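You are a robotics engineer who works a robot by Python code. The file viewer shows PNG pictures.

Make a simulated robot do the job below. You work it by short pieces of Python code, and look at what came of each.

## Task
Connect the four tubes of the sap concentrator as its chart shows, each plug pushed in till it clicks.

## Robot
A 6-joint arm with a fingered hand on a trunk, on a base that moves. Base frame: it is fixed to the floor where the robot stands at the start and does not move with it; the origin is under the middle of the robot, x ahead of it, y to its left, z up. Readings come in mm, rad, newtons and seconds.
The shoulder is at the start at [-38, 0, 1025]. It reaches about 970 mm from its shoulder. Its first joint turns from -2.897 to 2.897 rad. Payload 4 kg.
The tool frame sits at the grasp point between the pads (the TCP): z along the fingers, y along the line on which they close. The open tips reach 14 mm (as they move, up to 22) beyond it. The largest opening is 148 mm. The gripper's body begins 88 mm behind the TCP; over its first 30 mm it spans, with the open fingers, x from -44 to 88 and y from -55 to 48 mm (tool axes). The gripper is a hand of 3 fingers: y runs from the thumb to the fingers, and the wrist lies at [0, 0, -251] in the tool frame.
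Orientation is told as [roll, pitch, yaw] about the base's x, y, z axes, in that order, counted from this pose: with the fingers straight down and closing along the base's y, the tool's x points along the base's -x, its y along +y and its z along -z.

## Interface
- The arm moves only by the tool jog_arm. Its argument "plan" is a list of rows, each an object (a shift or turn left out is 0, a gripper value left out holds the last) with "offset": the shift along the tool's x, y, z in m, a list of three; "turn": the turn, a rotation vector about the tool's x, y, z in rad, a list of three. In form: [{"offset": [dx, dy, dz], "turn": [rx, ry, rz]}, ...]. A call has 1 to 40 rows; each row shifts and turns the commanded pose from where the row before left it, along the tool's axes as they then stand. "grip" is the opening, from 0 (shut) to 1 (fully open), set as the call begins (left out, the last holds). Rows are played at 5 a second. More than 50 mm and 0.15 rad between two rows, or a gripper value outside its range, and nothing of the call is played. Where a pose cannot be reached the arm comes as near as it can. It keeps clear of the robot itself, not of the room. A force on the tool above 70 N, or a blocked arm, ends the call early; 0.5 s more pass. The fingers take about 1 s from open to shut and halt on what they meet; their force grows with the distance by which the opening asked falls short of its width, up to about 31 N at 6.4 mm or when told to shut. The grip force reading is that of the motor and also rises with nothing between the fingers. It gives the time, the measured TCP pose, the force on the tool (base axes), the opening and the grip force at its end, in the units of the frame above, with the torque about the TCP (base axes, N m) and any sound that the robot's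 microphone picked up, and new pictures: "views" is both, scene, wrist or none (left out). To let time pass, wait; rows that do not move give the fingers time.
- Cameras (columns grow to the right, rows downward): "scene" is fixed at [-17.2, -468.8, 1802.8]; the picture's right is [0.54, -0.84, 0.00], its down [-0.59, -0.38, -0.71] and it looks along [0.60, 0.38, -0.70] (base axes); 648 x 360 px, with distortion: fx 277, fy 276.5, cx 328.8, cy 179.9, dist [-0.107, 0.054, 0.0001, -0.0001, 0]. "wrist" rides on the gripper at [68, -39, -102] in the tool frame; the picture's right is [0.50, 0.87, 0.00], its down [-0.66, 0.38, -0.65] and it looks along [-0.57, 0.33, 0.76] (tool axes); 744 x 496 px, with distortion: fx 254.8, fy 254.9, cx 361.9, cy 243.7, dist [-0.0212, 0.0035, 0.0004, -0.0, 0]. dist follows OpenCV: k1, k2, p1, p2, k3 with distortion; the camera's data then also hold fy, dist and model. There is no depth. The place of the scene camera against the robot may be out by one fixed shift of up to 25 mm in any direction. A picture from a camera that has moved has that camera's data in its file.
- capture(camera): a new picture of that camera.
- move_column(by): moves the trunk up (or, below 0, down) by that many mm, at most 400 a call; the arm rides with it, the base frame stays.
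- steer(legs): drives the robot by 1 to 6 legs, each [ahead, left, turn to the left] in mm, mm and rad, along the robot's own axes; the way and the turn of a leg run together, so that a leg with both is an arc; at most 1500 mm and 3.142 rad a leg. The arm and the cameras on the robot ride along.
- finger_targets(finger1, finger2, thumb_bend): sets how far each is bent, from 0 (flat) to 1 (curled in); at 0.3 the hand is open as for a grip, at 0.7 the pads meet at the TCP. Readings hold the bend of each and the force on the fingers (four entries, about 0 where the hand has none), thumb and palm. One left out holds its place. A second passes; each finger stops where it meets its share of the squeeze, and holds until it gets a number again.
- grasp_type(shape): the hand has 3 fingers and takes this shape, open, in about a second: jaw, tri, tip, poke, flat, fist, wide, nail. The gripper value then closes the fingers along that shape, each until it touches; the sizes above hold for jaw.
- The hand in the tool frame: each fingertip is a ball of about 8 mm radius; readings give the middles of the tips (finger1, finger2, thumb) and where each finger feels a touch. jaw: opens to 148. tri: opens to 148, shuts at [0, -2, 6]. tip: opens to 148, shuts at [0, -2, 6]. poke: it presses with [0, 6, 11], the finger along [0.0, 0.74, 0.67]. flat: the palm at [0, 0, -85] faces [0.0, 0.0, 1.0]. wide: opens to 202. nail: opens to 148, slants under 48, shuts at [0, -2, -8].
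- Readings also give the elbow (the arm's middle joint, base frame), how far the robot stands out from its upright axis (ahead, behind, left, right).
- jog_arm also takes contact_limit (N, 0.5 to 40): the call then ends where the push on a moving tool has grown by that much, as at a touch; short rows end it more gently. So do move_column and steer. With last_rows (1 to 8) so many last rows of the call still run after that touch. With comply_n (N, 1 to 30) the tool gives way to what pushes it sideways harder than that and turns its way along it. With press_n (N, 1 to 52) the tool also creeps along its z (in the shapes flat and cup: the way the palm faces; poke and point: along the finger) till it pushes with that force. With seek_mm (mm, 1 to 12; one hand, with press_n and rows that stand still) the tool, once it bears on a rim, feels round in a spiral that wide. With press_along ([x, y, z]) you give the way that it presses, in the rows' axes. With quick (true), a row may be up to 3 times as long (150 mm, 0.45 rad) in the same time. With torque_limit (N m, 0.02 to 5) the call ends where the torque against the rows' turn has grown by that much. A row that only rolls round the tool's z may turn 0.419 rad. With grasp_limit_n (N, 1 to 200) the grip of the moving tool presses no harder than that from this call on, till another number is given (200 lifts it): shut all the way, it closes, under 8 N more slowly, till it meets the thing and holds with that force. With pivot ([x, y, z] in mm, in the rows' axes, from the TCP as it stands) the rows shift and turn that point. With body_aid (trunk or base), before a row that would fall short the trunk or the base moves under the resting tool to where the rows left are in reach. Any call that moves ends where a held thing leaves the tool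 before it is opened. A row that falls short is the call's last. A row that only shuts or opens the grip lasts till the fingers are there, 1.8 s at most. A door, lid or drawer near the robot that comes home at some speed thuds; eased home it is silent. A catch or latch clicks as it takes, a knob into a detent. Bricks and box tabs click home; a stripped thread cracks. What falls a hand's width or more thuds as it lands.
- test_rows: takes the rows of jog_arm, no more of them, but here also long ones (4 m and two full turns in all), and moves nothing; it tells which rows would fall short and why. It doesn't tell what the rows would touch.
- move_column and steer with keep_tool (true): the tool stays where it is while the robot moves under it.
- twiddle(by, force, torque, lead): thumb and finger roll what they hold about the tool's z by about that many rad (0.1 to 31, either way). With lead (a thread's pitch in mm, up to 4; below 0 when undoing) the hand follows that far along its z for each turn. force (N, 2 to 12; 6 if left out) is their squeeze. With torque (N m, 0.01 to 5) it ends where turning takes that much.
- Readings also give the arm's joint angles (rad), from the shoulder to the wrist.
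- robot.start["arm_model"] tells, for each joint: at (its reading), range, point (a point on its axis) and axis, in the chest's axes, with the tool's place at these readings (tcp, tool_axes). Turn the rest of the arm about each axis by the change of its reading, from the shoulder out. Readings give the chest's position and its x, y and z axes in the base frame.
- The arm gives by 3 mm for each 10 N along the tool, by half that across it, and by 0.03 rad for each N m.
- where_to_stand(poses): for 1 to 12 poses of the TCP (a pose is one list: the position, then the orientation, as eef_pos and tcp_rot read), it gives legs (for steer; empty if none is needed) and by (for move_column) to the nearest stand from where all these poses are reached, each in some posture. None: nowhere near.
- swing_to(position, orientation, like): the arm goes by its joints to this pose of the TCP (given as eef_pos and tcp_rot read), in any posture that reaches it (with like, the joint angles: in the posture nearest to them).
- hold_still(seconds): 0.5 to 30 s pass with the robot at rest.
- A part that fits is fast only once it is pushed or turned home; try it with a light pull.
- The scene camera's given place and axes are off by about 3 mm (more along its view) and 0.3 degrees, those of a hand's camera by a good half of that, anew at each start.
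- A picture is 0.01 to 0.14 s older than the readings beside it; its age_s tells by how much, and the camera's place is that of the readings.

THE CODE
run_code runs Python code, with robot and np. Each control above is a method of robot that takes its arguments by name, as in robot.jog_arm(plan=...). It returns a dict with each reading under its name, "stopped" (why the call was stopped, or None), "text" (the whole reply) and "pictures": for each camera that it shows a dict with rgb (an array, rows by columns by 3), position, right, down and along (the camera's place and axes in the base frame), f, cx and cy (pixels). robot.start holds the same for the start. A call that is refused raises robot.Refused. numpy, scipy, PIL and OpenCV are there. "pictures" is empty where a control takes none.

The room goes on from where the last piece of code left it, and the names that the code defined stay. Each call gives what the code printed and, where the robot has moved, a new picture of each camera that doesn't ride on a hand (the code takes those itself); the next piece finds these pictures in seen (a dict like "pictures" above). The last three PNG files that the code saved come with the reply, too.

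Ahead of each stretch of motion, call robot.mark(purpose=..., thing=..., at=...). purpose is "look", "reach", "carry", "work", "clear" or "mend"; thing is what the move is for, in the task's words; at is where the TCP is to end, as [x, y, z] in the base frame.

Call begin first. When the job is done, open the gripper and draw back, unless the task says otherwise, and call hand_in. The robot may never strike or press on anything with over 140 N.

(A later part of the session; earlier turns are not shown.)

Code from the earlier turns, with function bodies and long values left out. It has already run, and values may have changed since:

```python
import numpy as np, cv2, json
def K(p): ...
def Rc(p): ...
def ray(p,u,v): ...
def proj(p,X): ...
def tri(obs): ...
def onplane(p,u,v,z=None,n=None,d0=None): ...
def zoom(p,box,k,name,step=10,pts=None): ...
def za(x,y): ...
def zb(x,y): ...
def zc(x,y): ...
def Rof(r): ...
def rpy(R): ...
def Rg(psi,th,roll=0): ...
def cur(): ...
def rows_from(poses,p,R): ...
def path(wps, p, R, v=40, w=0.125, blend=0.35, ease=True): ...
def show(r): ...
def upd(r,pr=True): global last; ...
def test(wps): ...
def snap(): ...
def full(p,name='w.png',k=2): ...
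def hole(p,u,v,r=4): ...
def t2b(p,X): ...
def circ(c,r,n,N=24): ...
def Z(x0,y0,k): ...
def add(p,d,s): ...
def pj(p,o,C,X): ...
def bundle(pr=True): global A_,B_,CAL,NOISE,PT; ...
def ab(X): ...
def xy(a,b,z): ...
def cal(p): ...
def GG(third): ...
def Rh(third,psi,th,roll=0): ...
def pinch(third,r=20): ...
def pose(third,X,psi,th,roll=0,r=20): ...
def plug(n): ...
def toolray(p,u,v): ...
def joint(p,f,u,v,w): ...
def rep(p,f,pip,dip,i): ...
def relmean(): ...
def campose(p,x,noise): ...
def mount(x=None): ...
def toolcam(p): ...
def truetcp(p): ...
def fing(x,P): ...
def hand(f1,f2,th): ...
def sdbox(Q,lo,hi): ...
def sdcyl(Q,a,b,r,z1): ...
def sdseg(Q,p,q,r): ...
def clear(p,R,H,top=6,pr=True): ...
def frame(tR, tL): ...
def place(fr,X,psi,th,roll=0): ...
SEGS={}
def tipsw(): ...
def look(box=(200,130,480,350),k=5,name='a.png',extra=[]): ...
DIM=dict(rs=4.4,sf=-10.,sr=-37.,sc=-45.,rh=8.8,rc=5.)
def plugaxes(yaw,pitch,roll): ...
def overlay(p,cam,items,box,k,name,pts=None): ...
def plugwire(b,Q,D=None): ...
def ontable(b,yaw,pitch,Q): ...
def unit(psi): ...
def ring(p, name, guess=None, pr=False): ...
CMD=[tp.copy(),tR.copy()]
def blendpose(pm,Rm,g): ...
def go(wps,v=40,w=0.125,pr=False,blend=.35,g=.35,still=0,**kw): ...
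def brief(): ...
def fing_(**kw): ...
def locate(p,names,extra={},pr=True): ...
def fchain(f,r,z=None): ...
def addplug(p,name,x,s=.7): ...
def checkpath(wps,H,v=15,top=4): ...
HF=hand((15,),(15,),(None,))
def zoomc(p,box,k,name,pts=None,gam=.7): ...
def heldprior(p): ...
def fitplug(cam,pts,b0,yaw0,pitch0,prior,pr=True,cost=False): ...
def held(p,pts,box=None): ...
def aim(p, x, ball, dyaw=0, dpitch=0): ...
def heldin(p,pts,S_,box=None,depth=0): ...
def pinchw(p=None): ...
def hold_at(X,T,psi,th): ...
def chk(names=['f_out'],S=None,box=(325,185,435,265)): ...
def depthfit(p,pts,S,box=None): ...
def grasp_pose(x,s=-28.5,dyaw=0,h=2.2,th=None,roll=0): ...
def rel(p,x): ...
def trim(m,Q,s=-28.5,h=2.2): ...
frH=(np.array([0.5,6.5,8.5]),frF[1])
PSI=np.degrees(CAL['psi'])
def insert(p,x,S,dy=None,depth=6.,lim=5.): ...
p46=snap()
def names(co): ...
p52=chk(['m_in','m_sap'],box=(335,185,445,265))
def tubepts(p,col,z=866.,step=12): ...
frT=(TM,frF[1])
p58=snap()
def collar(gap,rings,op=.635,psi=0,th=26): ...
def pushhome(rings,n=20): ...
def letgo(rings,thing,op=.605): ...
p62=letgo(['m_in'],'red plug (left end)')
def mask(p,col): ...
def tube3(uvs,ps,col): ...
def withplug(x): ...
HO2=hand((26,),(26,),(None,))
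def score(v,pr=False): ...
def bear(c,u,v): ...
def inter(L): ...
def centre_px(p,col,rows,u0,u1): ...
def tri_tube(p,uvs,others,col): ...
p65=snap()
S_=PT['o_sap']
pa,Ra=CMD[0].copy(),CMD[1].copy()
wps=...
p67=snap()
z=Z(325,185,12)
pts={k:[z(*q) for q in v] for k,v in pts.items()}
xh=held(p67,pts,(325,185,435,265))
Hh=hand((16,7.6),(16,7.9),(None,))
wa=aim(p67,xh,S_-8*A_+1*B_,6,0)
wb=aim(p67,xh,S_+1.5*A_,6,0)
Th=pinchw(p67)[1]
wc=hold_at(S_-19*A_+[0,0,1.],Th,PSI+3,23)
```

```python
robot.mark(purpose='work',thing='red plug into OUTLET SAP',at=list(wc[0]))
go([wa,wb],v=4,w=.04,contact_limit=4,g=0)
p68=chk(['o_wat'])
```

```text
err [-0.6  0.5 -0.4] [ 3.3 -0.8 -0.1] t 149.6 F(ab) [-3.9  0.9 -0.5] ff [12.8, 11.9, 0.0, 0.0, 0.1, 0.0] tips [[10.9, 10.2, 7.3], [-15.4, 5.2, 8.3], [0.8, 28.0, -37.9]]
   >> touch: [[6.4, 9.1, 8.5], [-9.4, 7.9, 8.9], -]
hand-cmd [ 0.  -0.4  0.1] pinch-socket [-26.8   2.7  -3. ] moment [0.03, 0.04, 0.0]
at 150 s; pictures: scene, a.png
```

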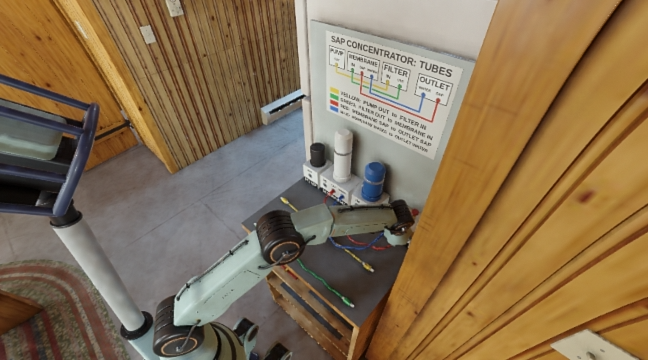

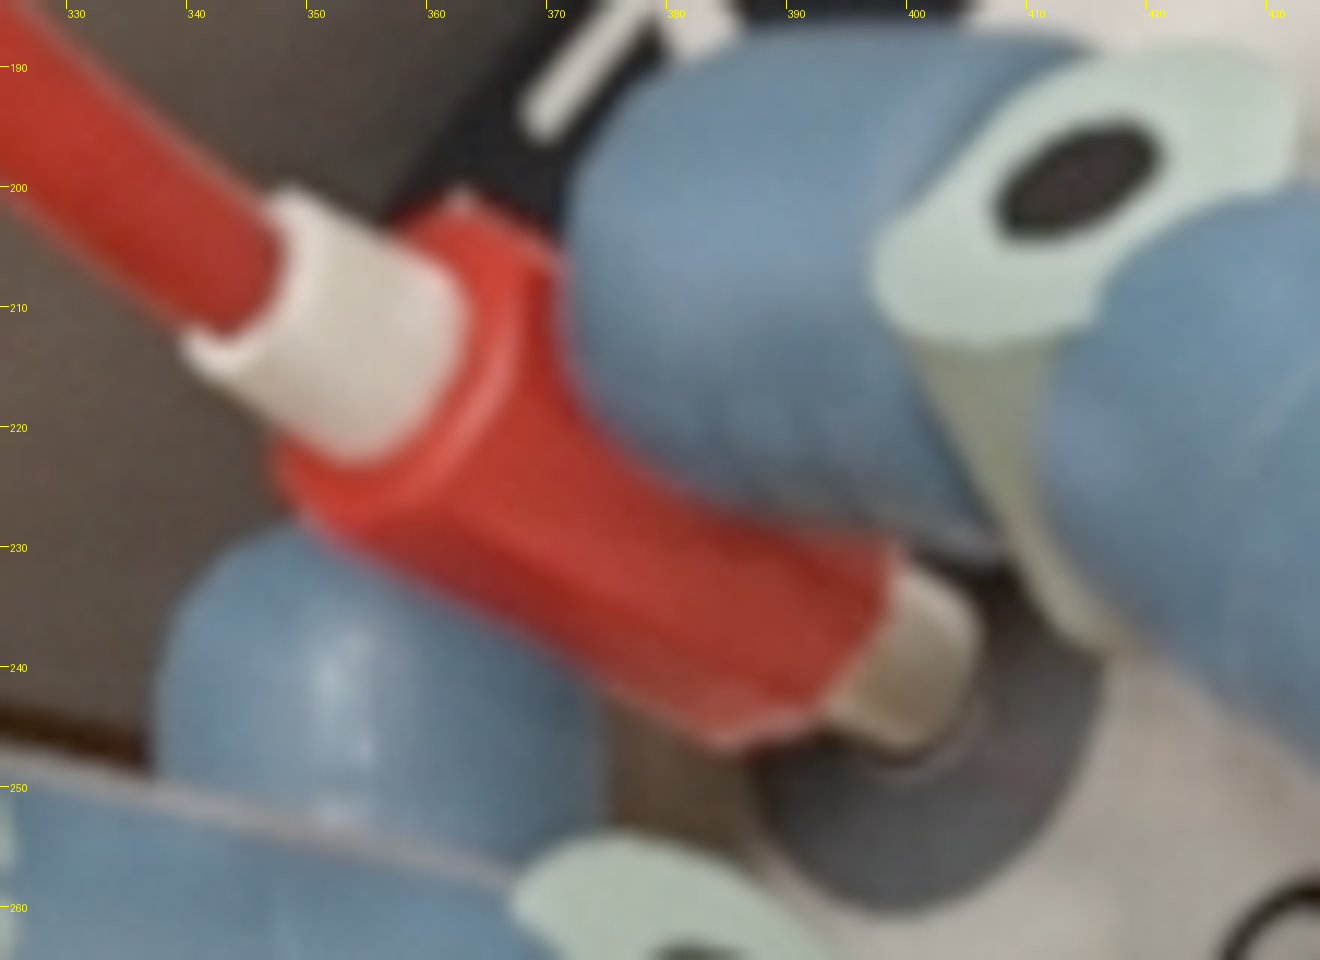

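```python
Th=pinchw(p68)[1]
wc1=hold_at(S_-23.5*A_-.3*B_+[0,0,1.],Th,PSI+4,22); wc2=hold_at(S_-17.5*A_-.3*B_+[0,0,1.],Th,PSI+3,23)
clear(*wc2,Hh,top=3)
go([wc1,wc2],v=2.5,w=.025,contact_limit=5,g=0)
p69=chk(['o_wat'])
```

```text
[(2.3, 'f2', 'outlet'), (5.5, 'f1', 'outlet'), (8.5, 'th', 'outlet')]
err [-2.3  0.2 -0.6] [2.7 6.2 4. ] t 151.2 F(ab) [-6.3  1.9  0.3] ff [13.4, 11.6, 0.1, 0.1, 0.0, 0.0] tips [[12.0, 5.9, 7.3], [-13.3, 3.9, 6.7], [0.2, 29.1, -37.5]]
   >> touch: [[7.1, 4.1, 7.0], [-7.7, 5.5, 8.6], -]
hand-cmd [-1.5 -0.2 -0.3] pinch-socket [-22.    1.    0.3] moment [0.02, 0.07, 0.01]
at 151 s; pictures: scene, a.png
```

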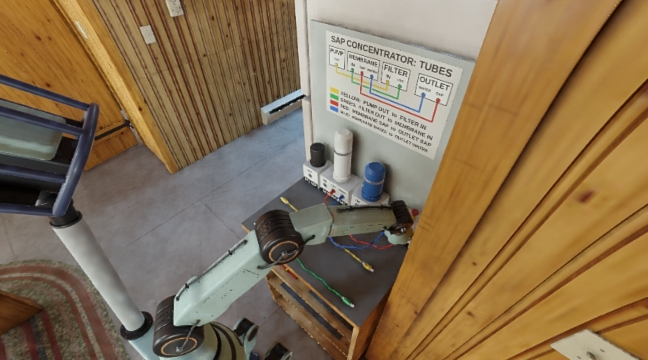

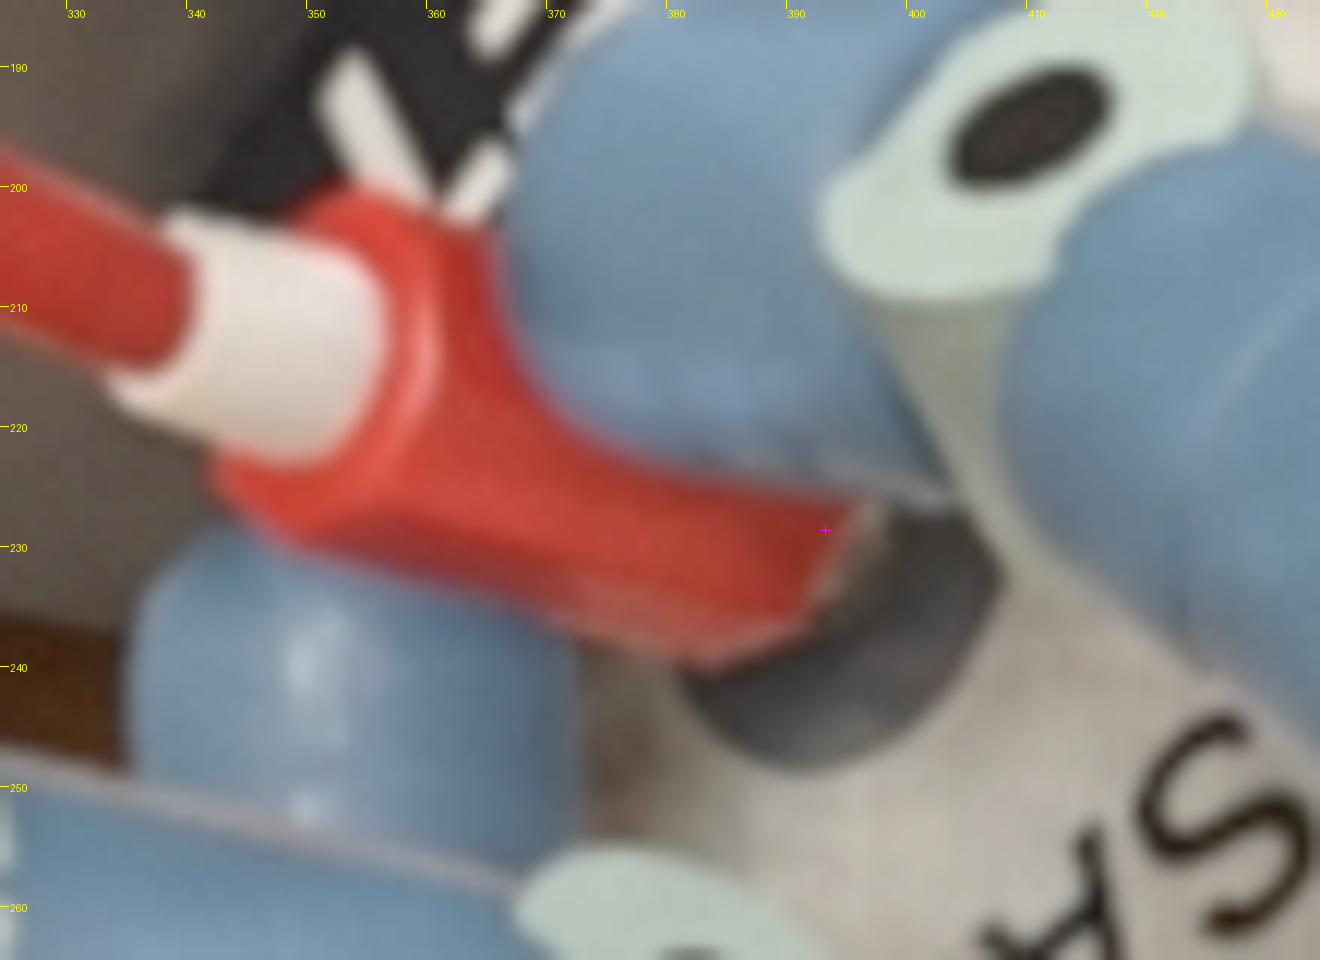

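```python
z=Z(325,185,12)
pts=dict(body=[(350,560),(680,668)], col=[(240,222),(200,440)], colfront=[(386,340),(345,440)], colrear=[(195,300)], bodyfront=[(850,520),(810,610)])
pts={k:[z(*q) for q in v] for k,v in pts.items()}
xd=depthfit(p69,pts,S_); gap=-(xd[:3]-S_)@A_-DIM['sf']
if gap<6.6: p70=collar(gap,['o_wat'])
```

```text
fit [ 626.5 -384.2  921.1  -12.2    2. ] res [-0.2  0.4 -0.1 -0.2  0.5  0.4 -0.7 -0.2 -0. ] prior [-0.6  0.5 -1.4  1. ] sd [0.5 0.3 0.3 0.7 0.9]
ball-socket [ 4.4 -0.4  0.3] yaw -2.791220695096328 pitch 2.0217424270020423 gap body-face 6.083681505635328
t 152.3 F(ab) [-1.7  0.7 -0.1] ff [0.0, 0.1, 0.0, 0.1, 0.1, 0.0] tips [[17.4, 10.5, 5.2], [-19.1, 9.6, 5.6], [0.2, 29.1, -37.5]]
   bend [0.63, 0.63, 1.0]
err [ 1.4  0.2 -1.1] [0.6 3.7 0.4] t 153.4 F(ab) [-0.   0.2 -0.3] ff [0.0, 0.0, 0.1, 0.0, 0.0, 0.1] tips [[17.4, 10.5, 5.2], [-19.0, 9.1, 6.4], [-0.1, 28.2, -37.5]]
hand-cmd [ 1.7 -0.6 -0.3] pinch-socket [-35.8  -1.4   0.8] moment [-0.01, 0.0, 0.02]
at 153 s; pictures: scene, a.png, b.png
```

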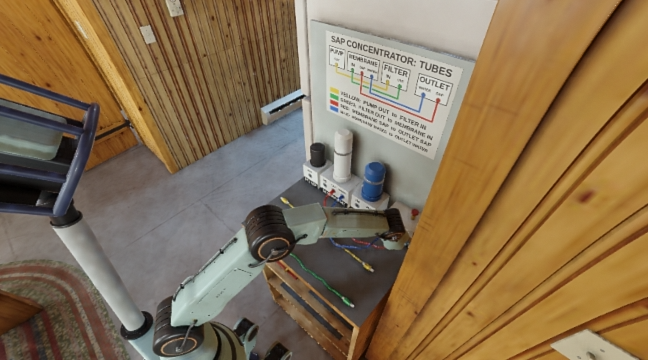

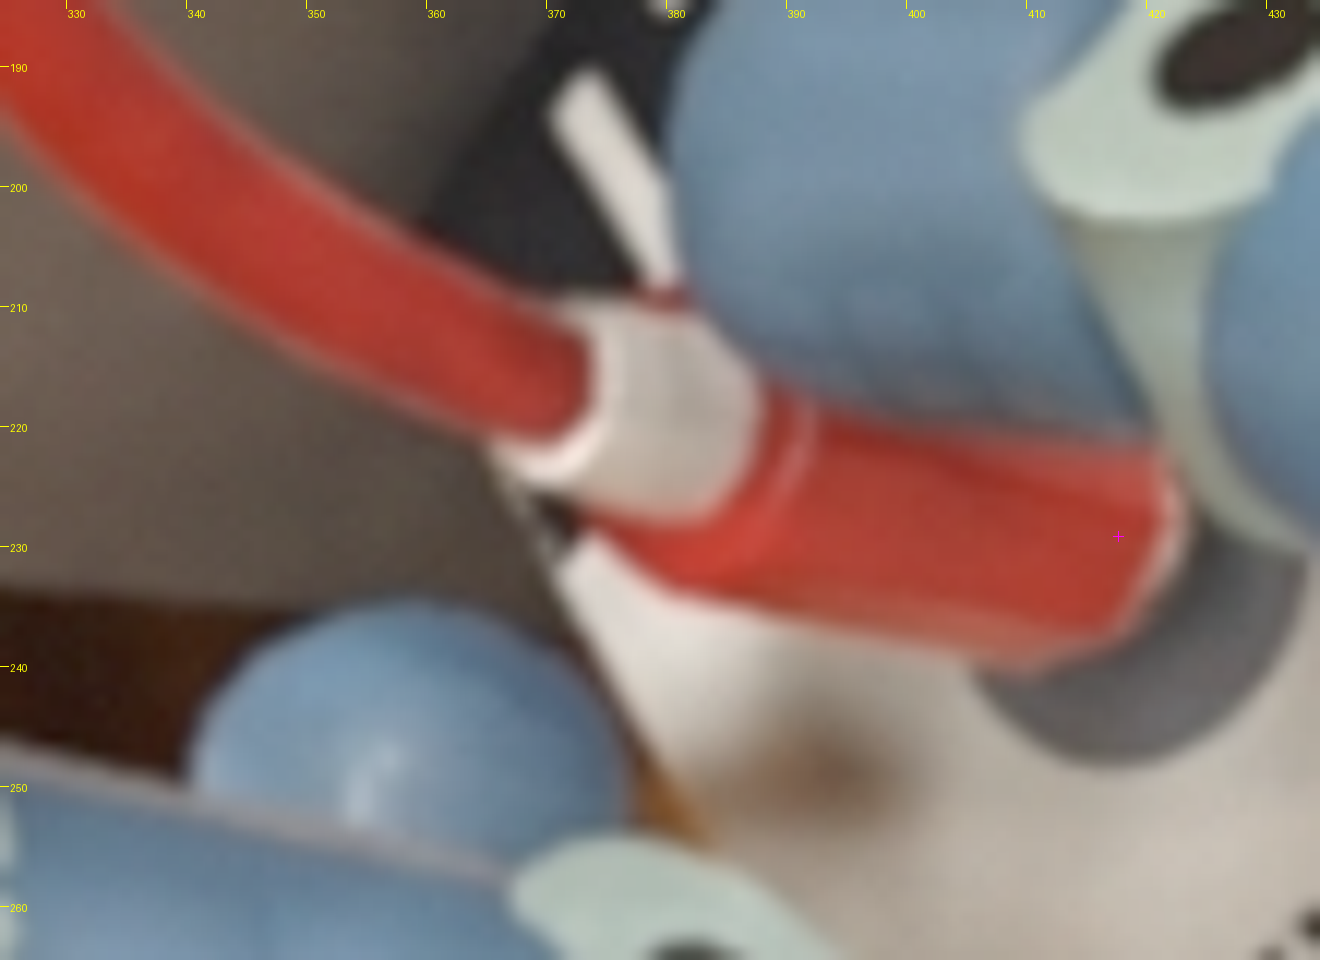

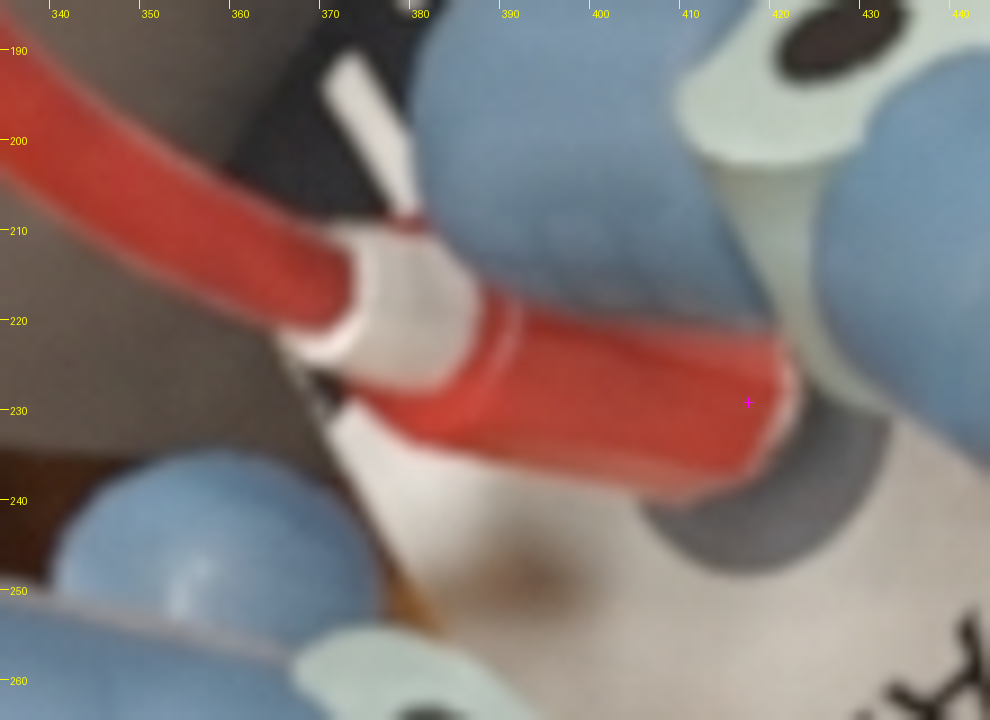

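```python
p71=pushhome(['o_wat'])
```

```text
t 154.7 F(ab) [1.3 1.  0.3] ff [4.8, 3.4, 0.0, 0.0, 0.0, 0.0] tips [[10.5, 4.8, 6.9], [-10.0, 4.4, 5.3], [-0.2, 28.6, -39.0]]
   >> touch: [[4.0, 5.0, 8.4], [-4.3, 5.3, 8.4], -]
   bend [0.68, 0.68, 1.0]
hand-cmd [ 1.7 -0.3  0.4] pinch-socket [-40.3  -0.1  -1.1] moment [-0.01, -0.06, 0.0]
err [-5.7 -0.8  0.5] [ 6.   5.9 -1.6] t 156.4 F(ab) [-19.6   2.2  -0.1] ff [12.3, 10.9, 0.1, 0.0, 0.1, 0.1] tips [[8.8, 3.0, 5.7], [-11.3, 3.4, 6.9], [-0.5, 27.5, -38.3]]
   >> touch: [[6.2, 6.1, 11.0], [-7.9, 8.5, 9.3], -]
   >> heard: snap
hand-cmd [-5.5 -0.4  0.7] pinch-socket [-28.7  -1.6  -1. ] moment [0.01, 0.09, -0.04]
at 156 s; pictures: scene, a.png
```

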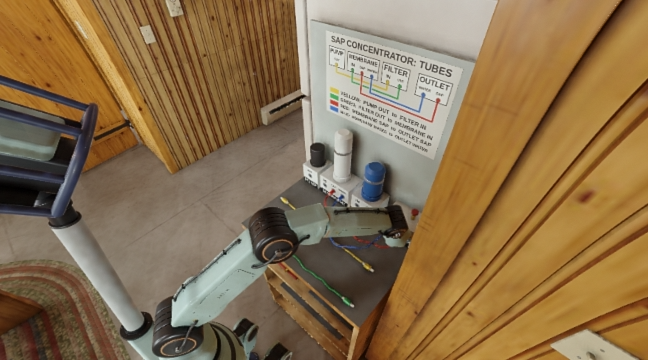

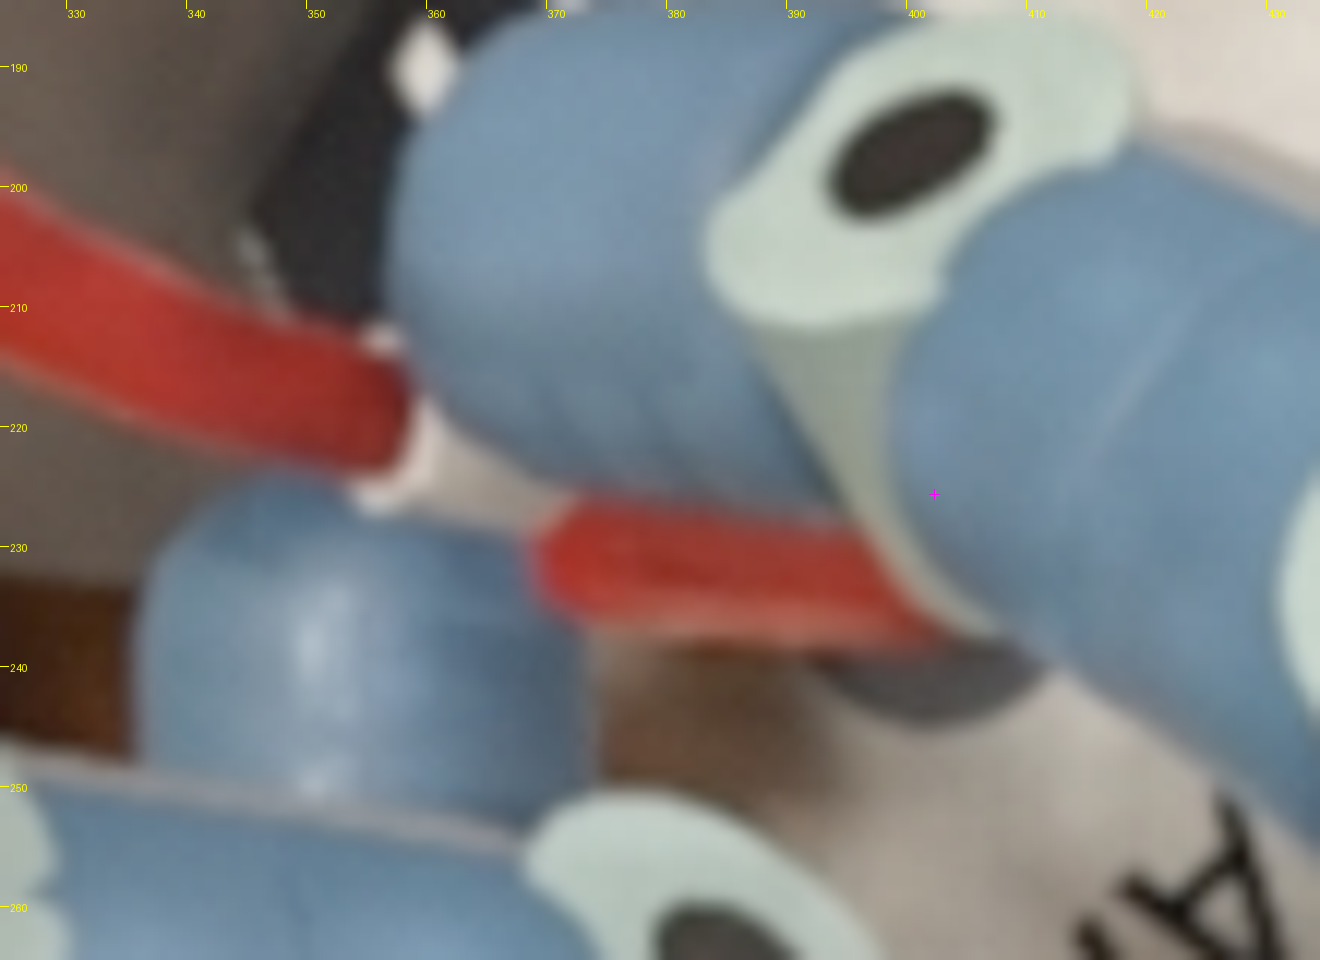

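```python
p72=letgo(['o_wat'],'red plug (right end)')
sc=robot.capture(camera='scene')['pictures']['scene']
zoom(sc,(270,180,420,300),8,'b.png',step=10); full(p72)
```

```text
err [1.5 0.8 1.1] [ 3.6 -2.8  0.4] t 157.7 F(ab) [ 2.6 -0.6  0.6] ff [0.0, 0.6, 0.0, 0.1, 0.0, 0.0] tips [[10.4, 1.1, 6.5], [-10.2, 4.1, 6.2], [-0.2, 28.6, -39.8]]
   >> touch: [-, [-4.0, 5.7, 8.4], -]
t 158.8 F(ab) [0.9 0.1 0.2] ff [0.0, 0.0, 0.0, 0.0, 0.0, 0.1] tips [[23.5, 12.8, 6.9], [-22.3, 13.2, 6.1], [-0.5, 28.4, -40.3]]
   bend [0.6, 0.6, 1.0]
hand-cmd [ 0.7 -0.2  0.9] pinch-socket [-29.6   0.5   3.5] moment [0.0, 0.01, -0.03]
at 159 s; pictures: scene, a.png, b.png, w.png
```

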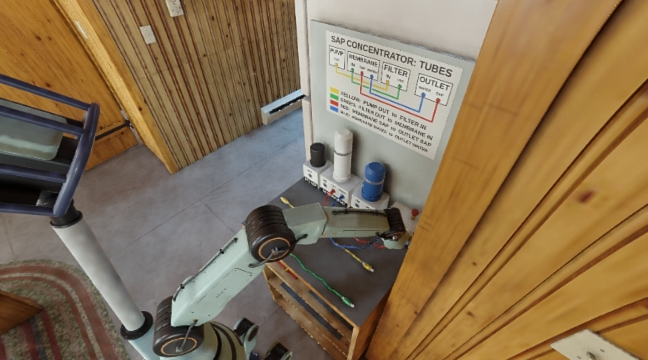

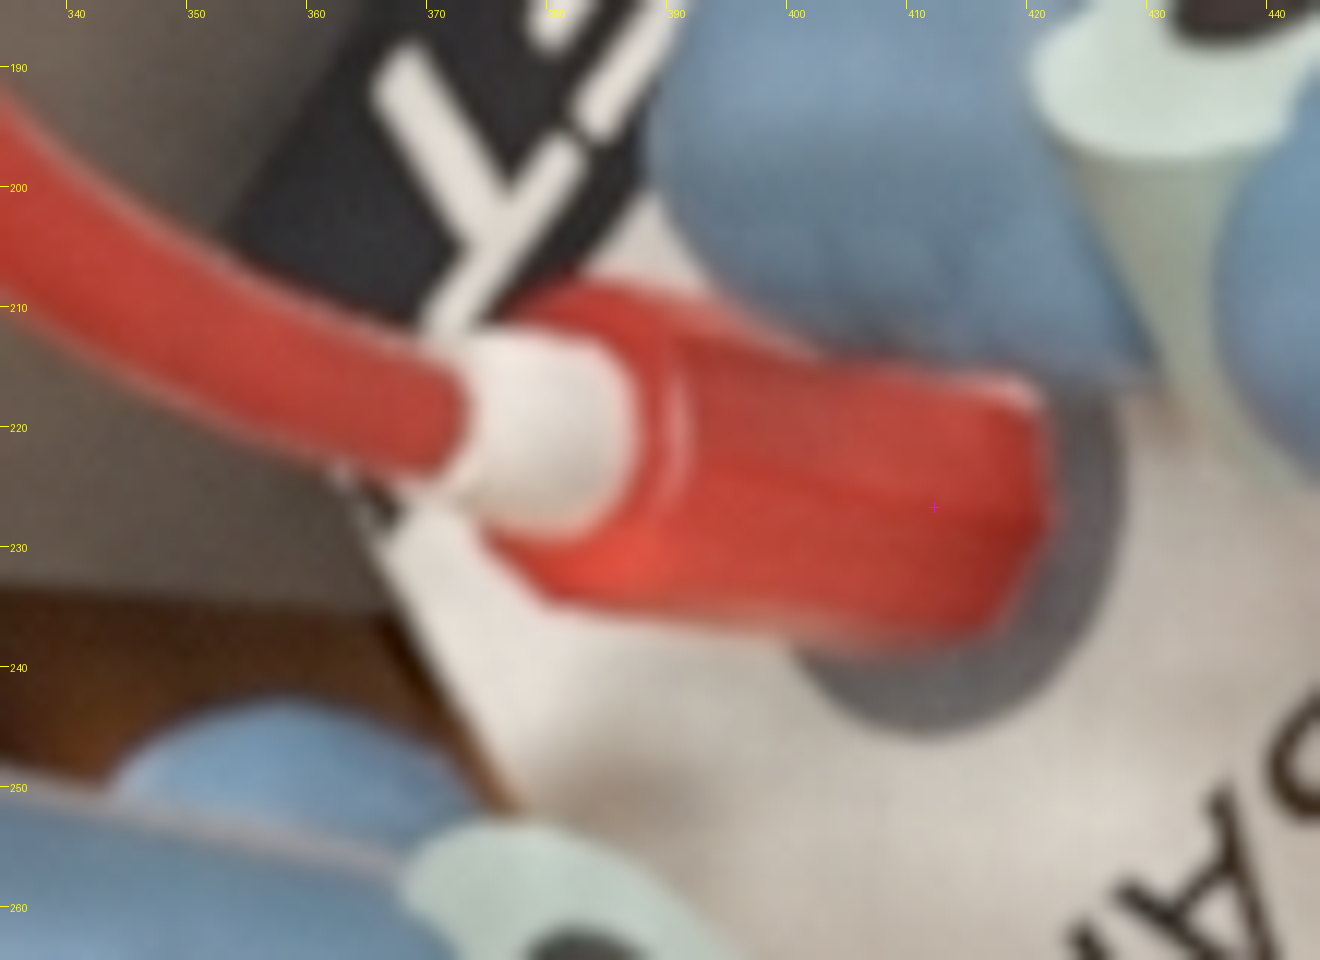

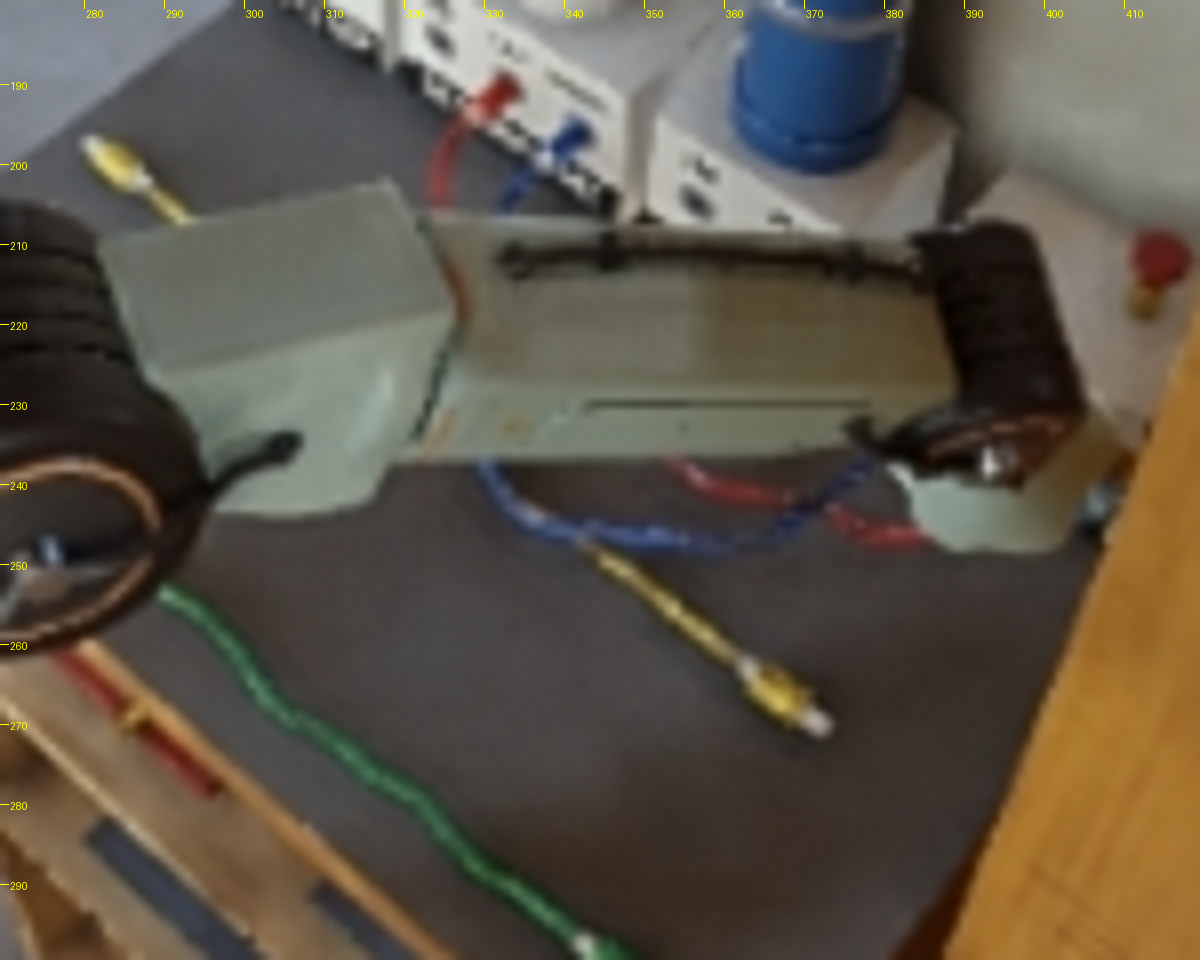

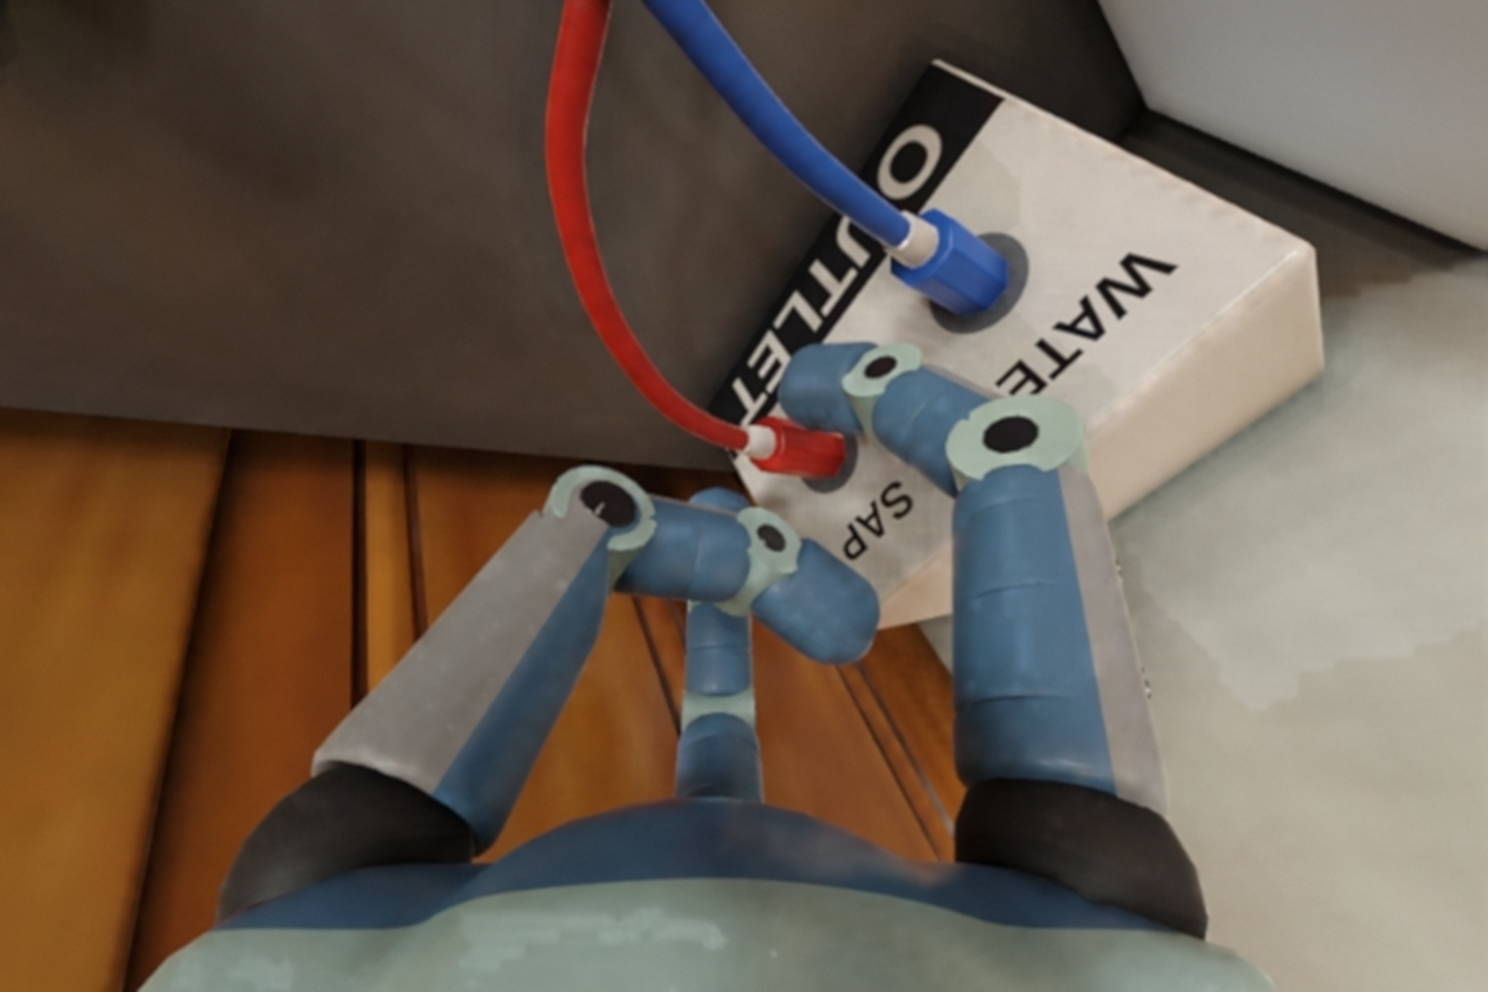

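```python
z=Z(290,170,8)
Bl=tube3([z(*q) for q in [(345,285),(320,340),(303,420),(303,490),(320,545),(345,585),(375,612),(430,618),(500,623),(560,630)]],[p62,p58,p52,p46],'blue'); print(Bl)
o=tubepts(p62,'yellow'); print([(int(b0),round(float(np.median(o[np.abs(o[:,1]-b0)<5,0])),0)) for b0 in range(-240,200,20) if (np.abs(o[:,1]-b0)<5).sum()>2])
zoomc(p65,(100,200,230,290),9,'a.png')
print(ab(plug('yR')[0]),plug('yR')[2]-PSI, ab(plug('yL')[0]),plug('yL')[2]-PSI, ab(plug('gL')[0]),plug('gL')[2]-PSI, ab(plug('gR')[0]),plug('gR')[2]-PSI)
```

```text
[[ 614.    17.   917.     9. ]
 [ 582.     6.   910.    -9.7]
 [ 545.   -15.   899.    -7.3]
 [ 520.   -37.   887.    -3.7]
 [ 507.   -59.   875.     1. ]
 [ 499.   -83.   873.     7. ]
 [ 495.  -105.   878.     5.2]
 [ 507.  -129.   884.     3.9]
 [ 522.  -158.   891.    10.6]
 [ 535.  -183.   897.     3.8]]
[(-240, 499.0), (-220, 504.0), (-160, 510.0), (-140, 510.0), (-120, 511.0), (-100, 509.0), (-80, 507.0), (-60, 510.0), (-40, 516.0), (-20, 517.0), (0, 514.0), (20, 514.0), (40, 516.0), (60, 521.0), (80, 522.0)]
[ 506.8 -262.4  869.5] -92.03959010015323 [526.9 245.6 869.5] 88.25875197774475 [357.3 220.  869.4] 90.3031967749688 [ 360.2 -288.1  869.5] -89.58127935398782
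at 159 s; pictures: a.png
```

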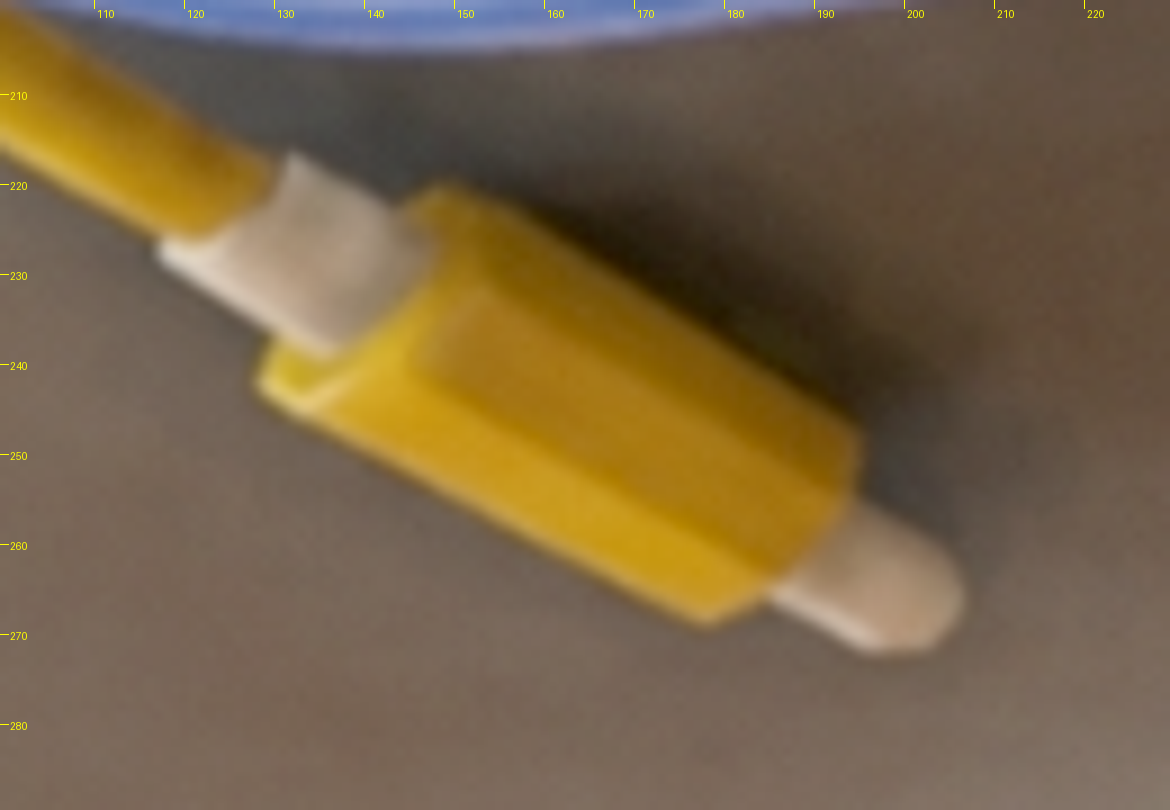

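```python
z=Z(100,200,9)
pts=dict(body=[(510,203),(840,410),(320,425),(680,618)], col=[(350,178),(230,305)], colrear=[(250,210)], ball=[(965,595),(915,655),(940,545)], stem=[(880,510),(810,620)])
pts={k:[z(*q) for q in v] for k,v in pts.items()}
b_,d_,h_=plug('yR'); xyr=fitplug(cal(p65),pts,b_,h_,0,ontable); print(ab(xyr[:3]),xyr[3]-PSI)
def poly(name,P,r=4):
    for k in [k for k in SEGS if k.startswith(name+'_')]: SEGS.pop(k)
    P=np.array(P,float)
    for i in range(len(P)-1): SEGS[f'{name}_{i}']=(P[i],P[i+1],r)
for k in ('bl2','bl3','br2','br3','br4','rl2'): SEGS.pop(k,None)
poly('blue',[(632,19.5,921),(582,6,910),(545,-15,899),(507,-59,876),(495,-105,878),(522,-158,891),(535,-183,897),(571,-207,911),(632,-215.6,921)])
poly('red',[(632,69.5,921),(590,58,912),(555,10,890),(545,-60,868),(550,-130,872),(570,-205,895),(600,-262,915),(632,-275.7,921)])
SEGS['rr1']=(np.array([676,-275.7,921.]),np.array([632,-275.7,921.]),8)
g_=grasp_pose(xyr,s=-28,h=1.0); clear(*g_,HO2,top=7)
pa,Ra=CMD[0].copy(),CMD[1].copy()
wps=[(pa-8*A_+[0,0,16],Ra),place(frT,xy(612,-268,958),PSI-15,25),place(frT,xy(535,-250,935),PSI-72,23),(g_[0]+[0,0,24],g_[1])]
checkpath(wps,HO2,top=8)
print(robot.test_rows(plan=rows_from(wps+[g_],*CMD))['text'][:100])
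```

```text
fit [ 457.3 -342.5  869.4 -102.2    0.2] res [-0.   0.3 -0.2 -0.  -0.4 -0.3 -0.1 -0.1  0.2 -0.2 -0.3 -0.3] prior [-0.1  0.5] sd [0.3 0.3 0.3 0.5 0.4]
[ 507.2 -262.9  869.4] -92.80336127590218
[(0.8, 'f1', 'table'), (0.8, 'f2', 'table'), (8.6, 'th', 'blue_5'), (9.3, 'th', 'blue_6'), (15.4, 'th', 'blue_4'), (18.3, 'f1', 'red_5'), (20.4, 'f1', 'blue_6')]
[(10.5, 'f1', 'rr1'), (10.9, 'f2', 'rr1'), (15.5, 'f1', 'red_6'), (15.8, 'f2', 'red_6'), (20.8, 'f1', 'br1'), (21.7, 'th', 'blue_5'), (21.7, 'th', 'blue_6'), (22.0, 'f1', 'red_5')]
every row is in reach
fingertips at the last pose, as now bent (base frame): [[485.0, -325.0, 873.0]
at 159 s; pictures: scene
```

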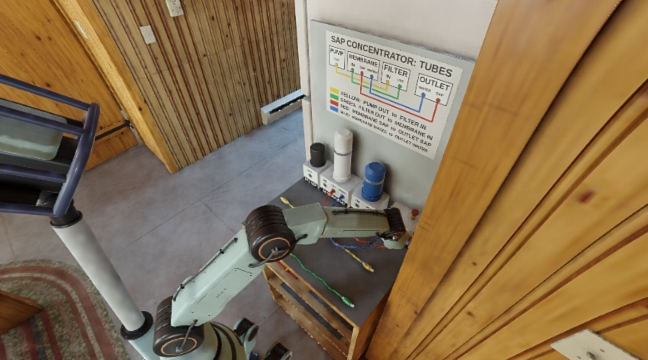

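```python
robot.mark(purpose='reach',thing='yellow plug (right end)',at=list(g_[0]))
go(wps,v=22,w=.13)
p73=snap(); full(p73); zoomc(p73,(310,140,420,230),11,'a.png',pts=proj(cal(p73),[xyr[:3]]))
```

```text
err [ 0.9 -0.6  0.6] [-2.5  2.6  1.9] t 162.1 F(ab) [-0.2 -0.6  0.6] ff [0.0, 0.0, 0.1, 0.0, 0.0, 0.0] tips [[23.5, 12.8, 6.9], [-22.3, 13.2, 6.1], [0.6, 28.1, -38.6]]
at 162 s; pictures: scene, w.png, a.png
```

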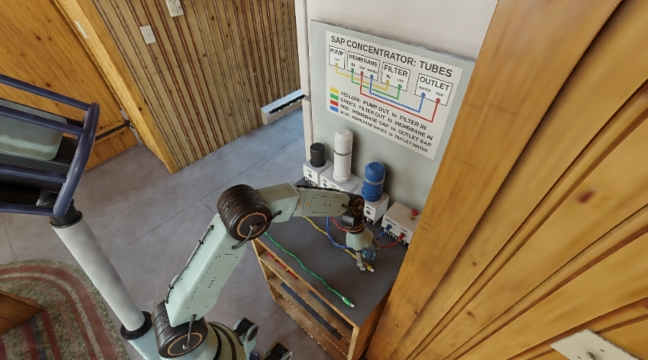

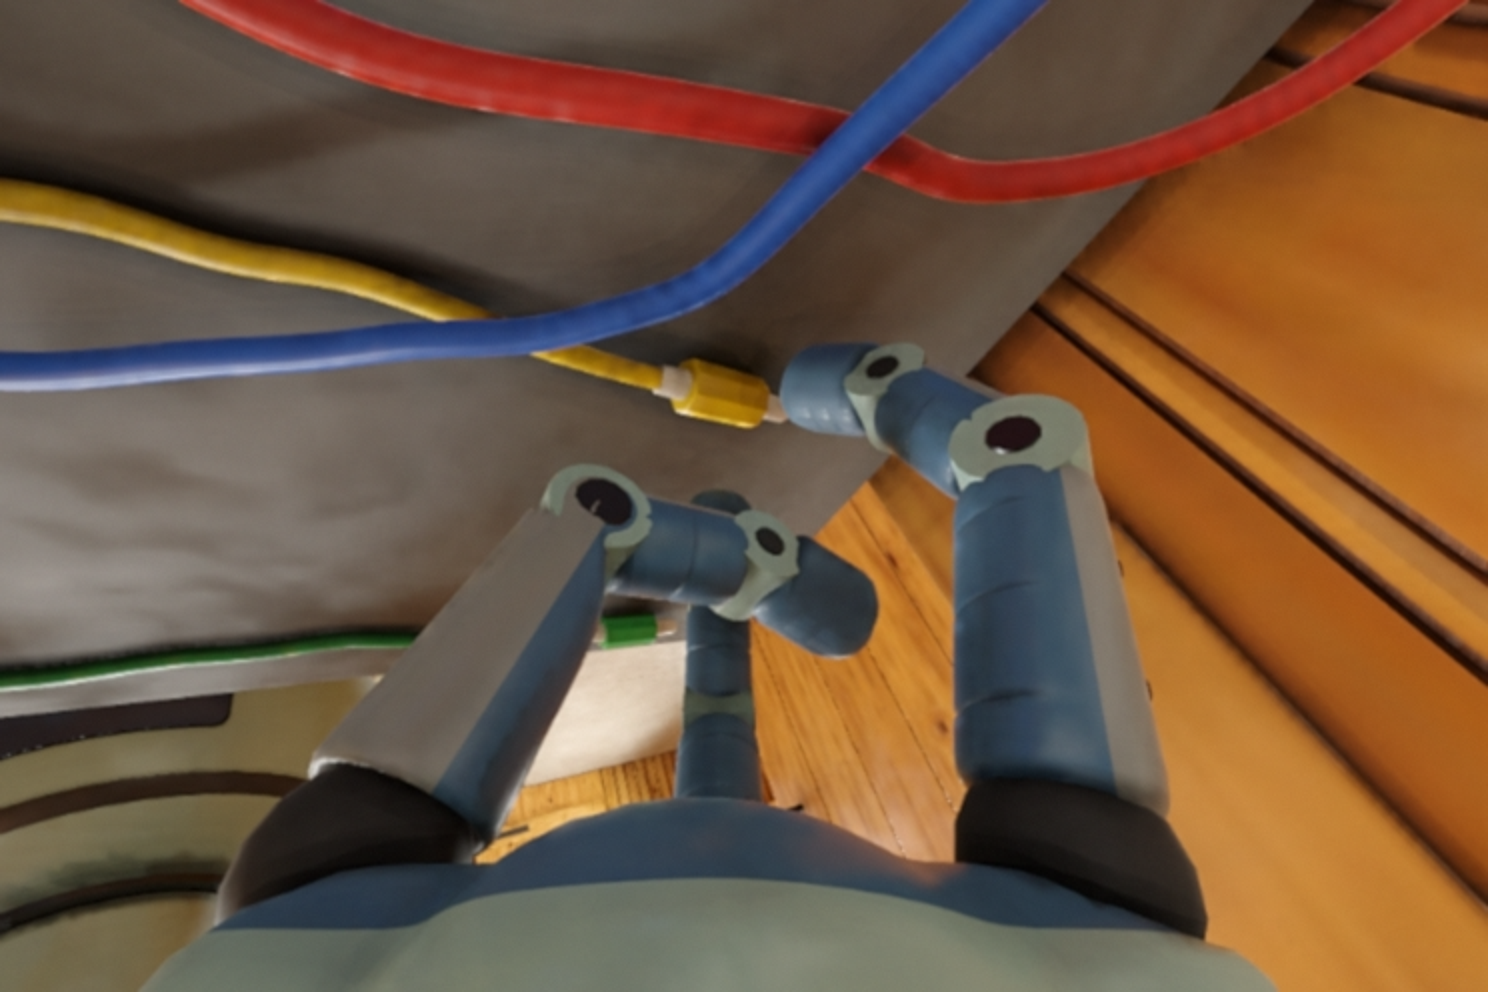

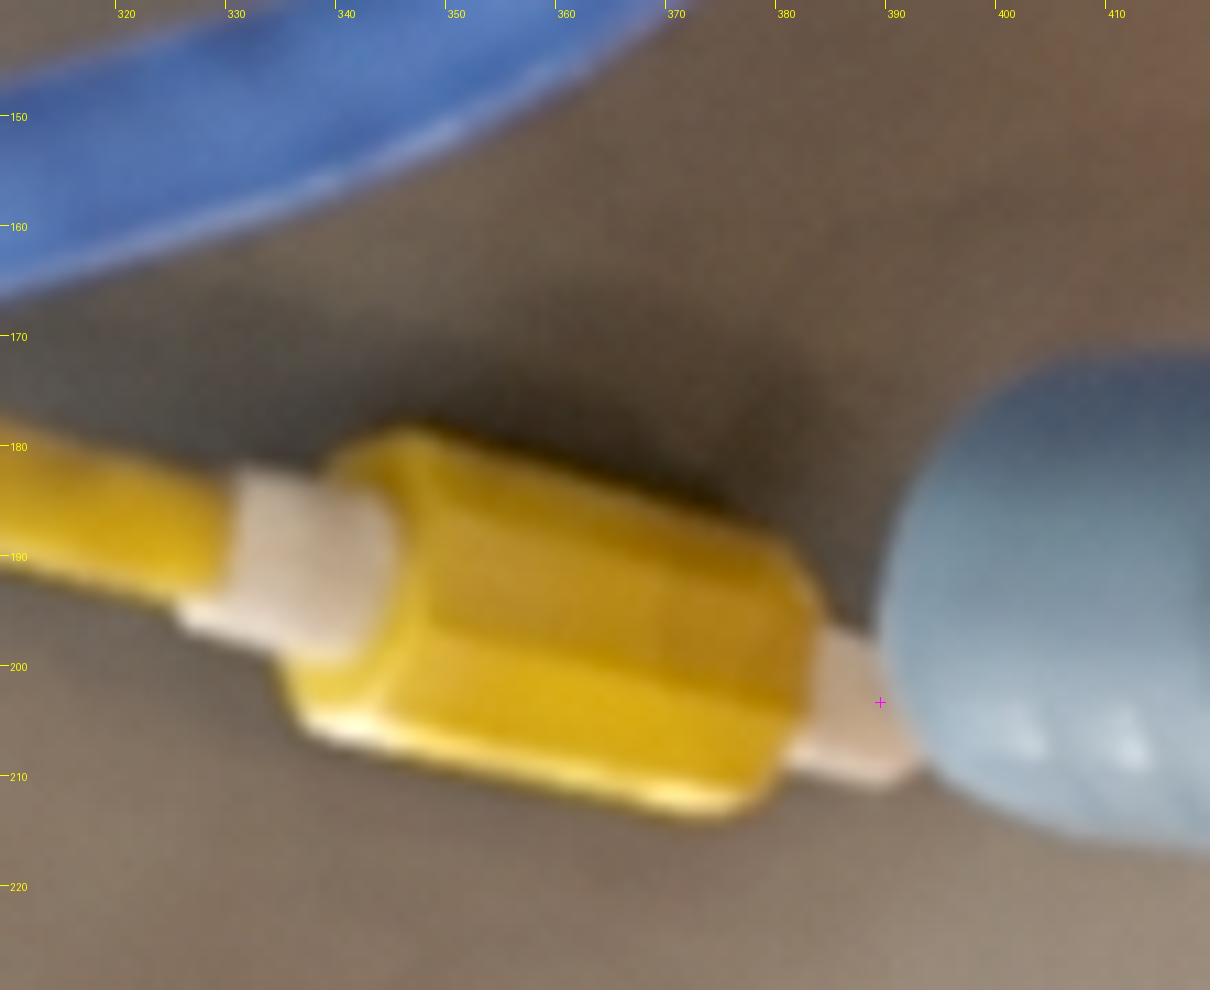

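```python
z=Z(310,140,11)
pts=dict(body=[(440,432),(770,535),(350,742),(690,818)], col=[(280,470),(230,642)], colfront=[(400,545),(368,630)], colrear=[(232,540)], bodyfront=[(822,640),(785,770)], stem=[(850,630),(830,780)])
pts={k:[z(*q) for q in v] for k,v in pts.items()}
xyr=fitplug(cal(p73),pts,xyr[:3],xyr[3],0,ontable); print(ab(xyr[:3]),xyr[3]-PSI)
def descend_pinch(p,x,rings=[],s=-28,h=.7):
    m,Q=rel(p,x); d=np.array([s,0,h])-m
    go([(CMD[0]+Q@d,CMD[1])],v=10,g=0,contact_limit=6)
    q=snap()
    if rings: locate(q,rings)
    m,Q=rel(q,x)
    if abs(m[2]-.9)<1.1 and abs(m[1])<2.2:
        fing_(finger1=.68,finger2=.68); q=snap()
        if rings: locate(q,rings)
        rel(q,x)
    else: print('NOT closed')
    overlay(q,cal(q),[(x[:3],plugaxes(x[3],x[4],0))],(310,170,440,280),9,'b.png'); return q
p74=descend_pinch(p73,xyr)
```

```text
fit [ 456.6 -342.1  869.6 -102.3   -0.2] res [ 0.5  0.4  0.3  0.4 -0.4 -0.2  0.6  0.1 -0.6 -0.2  0.  -0.1 -0.1] prior [ 0.5 -0.4] sd [0.3 0.3 0.3 0.5 0.5]
[ 506.5 -262.6  869.6] -92.88041481684192
open [[-21.4, 24.8, 26.7], [-21.2, -21.0, 27.6]]
pinch in plug frame [-26.6   1.3  25.5] hand-cmd [ 0.2 -1.   0.5]
err [ 0.1 -0.5  1.7] [-1.7  1.7  2.3] t 163.6 F(ab) [ 0.1  0.  -0.3] ff [0.0, 0.0, 0.0, 0.1, 0.0, 0.0] tips [[23.5, 12.8, 6.9], [-22.3, 13.2, 6.1], [0.6, 28.1, -38.6]]
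open [[-23.1, 23.2, 3.6], [-22.9, -22.6, 4.6]]
pinch in plug frame [-28.3  -0.3   2.5] hand-cmd [-0.2 -0.7  2.3]
NOT closed
at 164 s; pictures: scene, b.png
```

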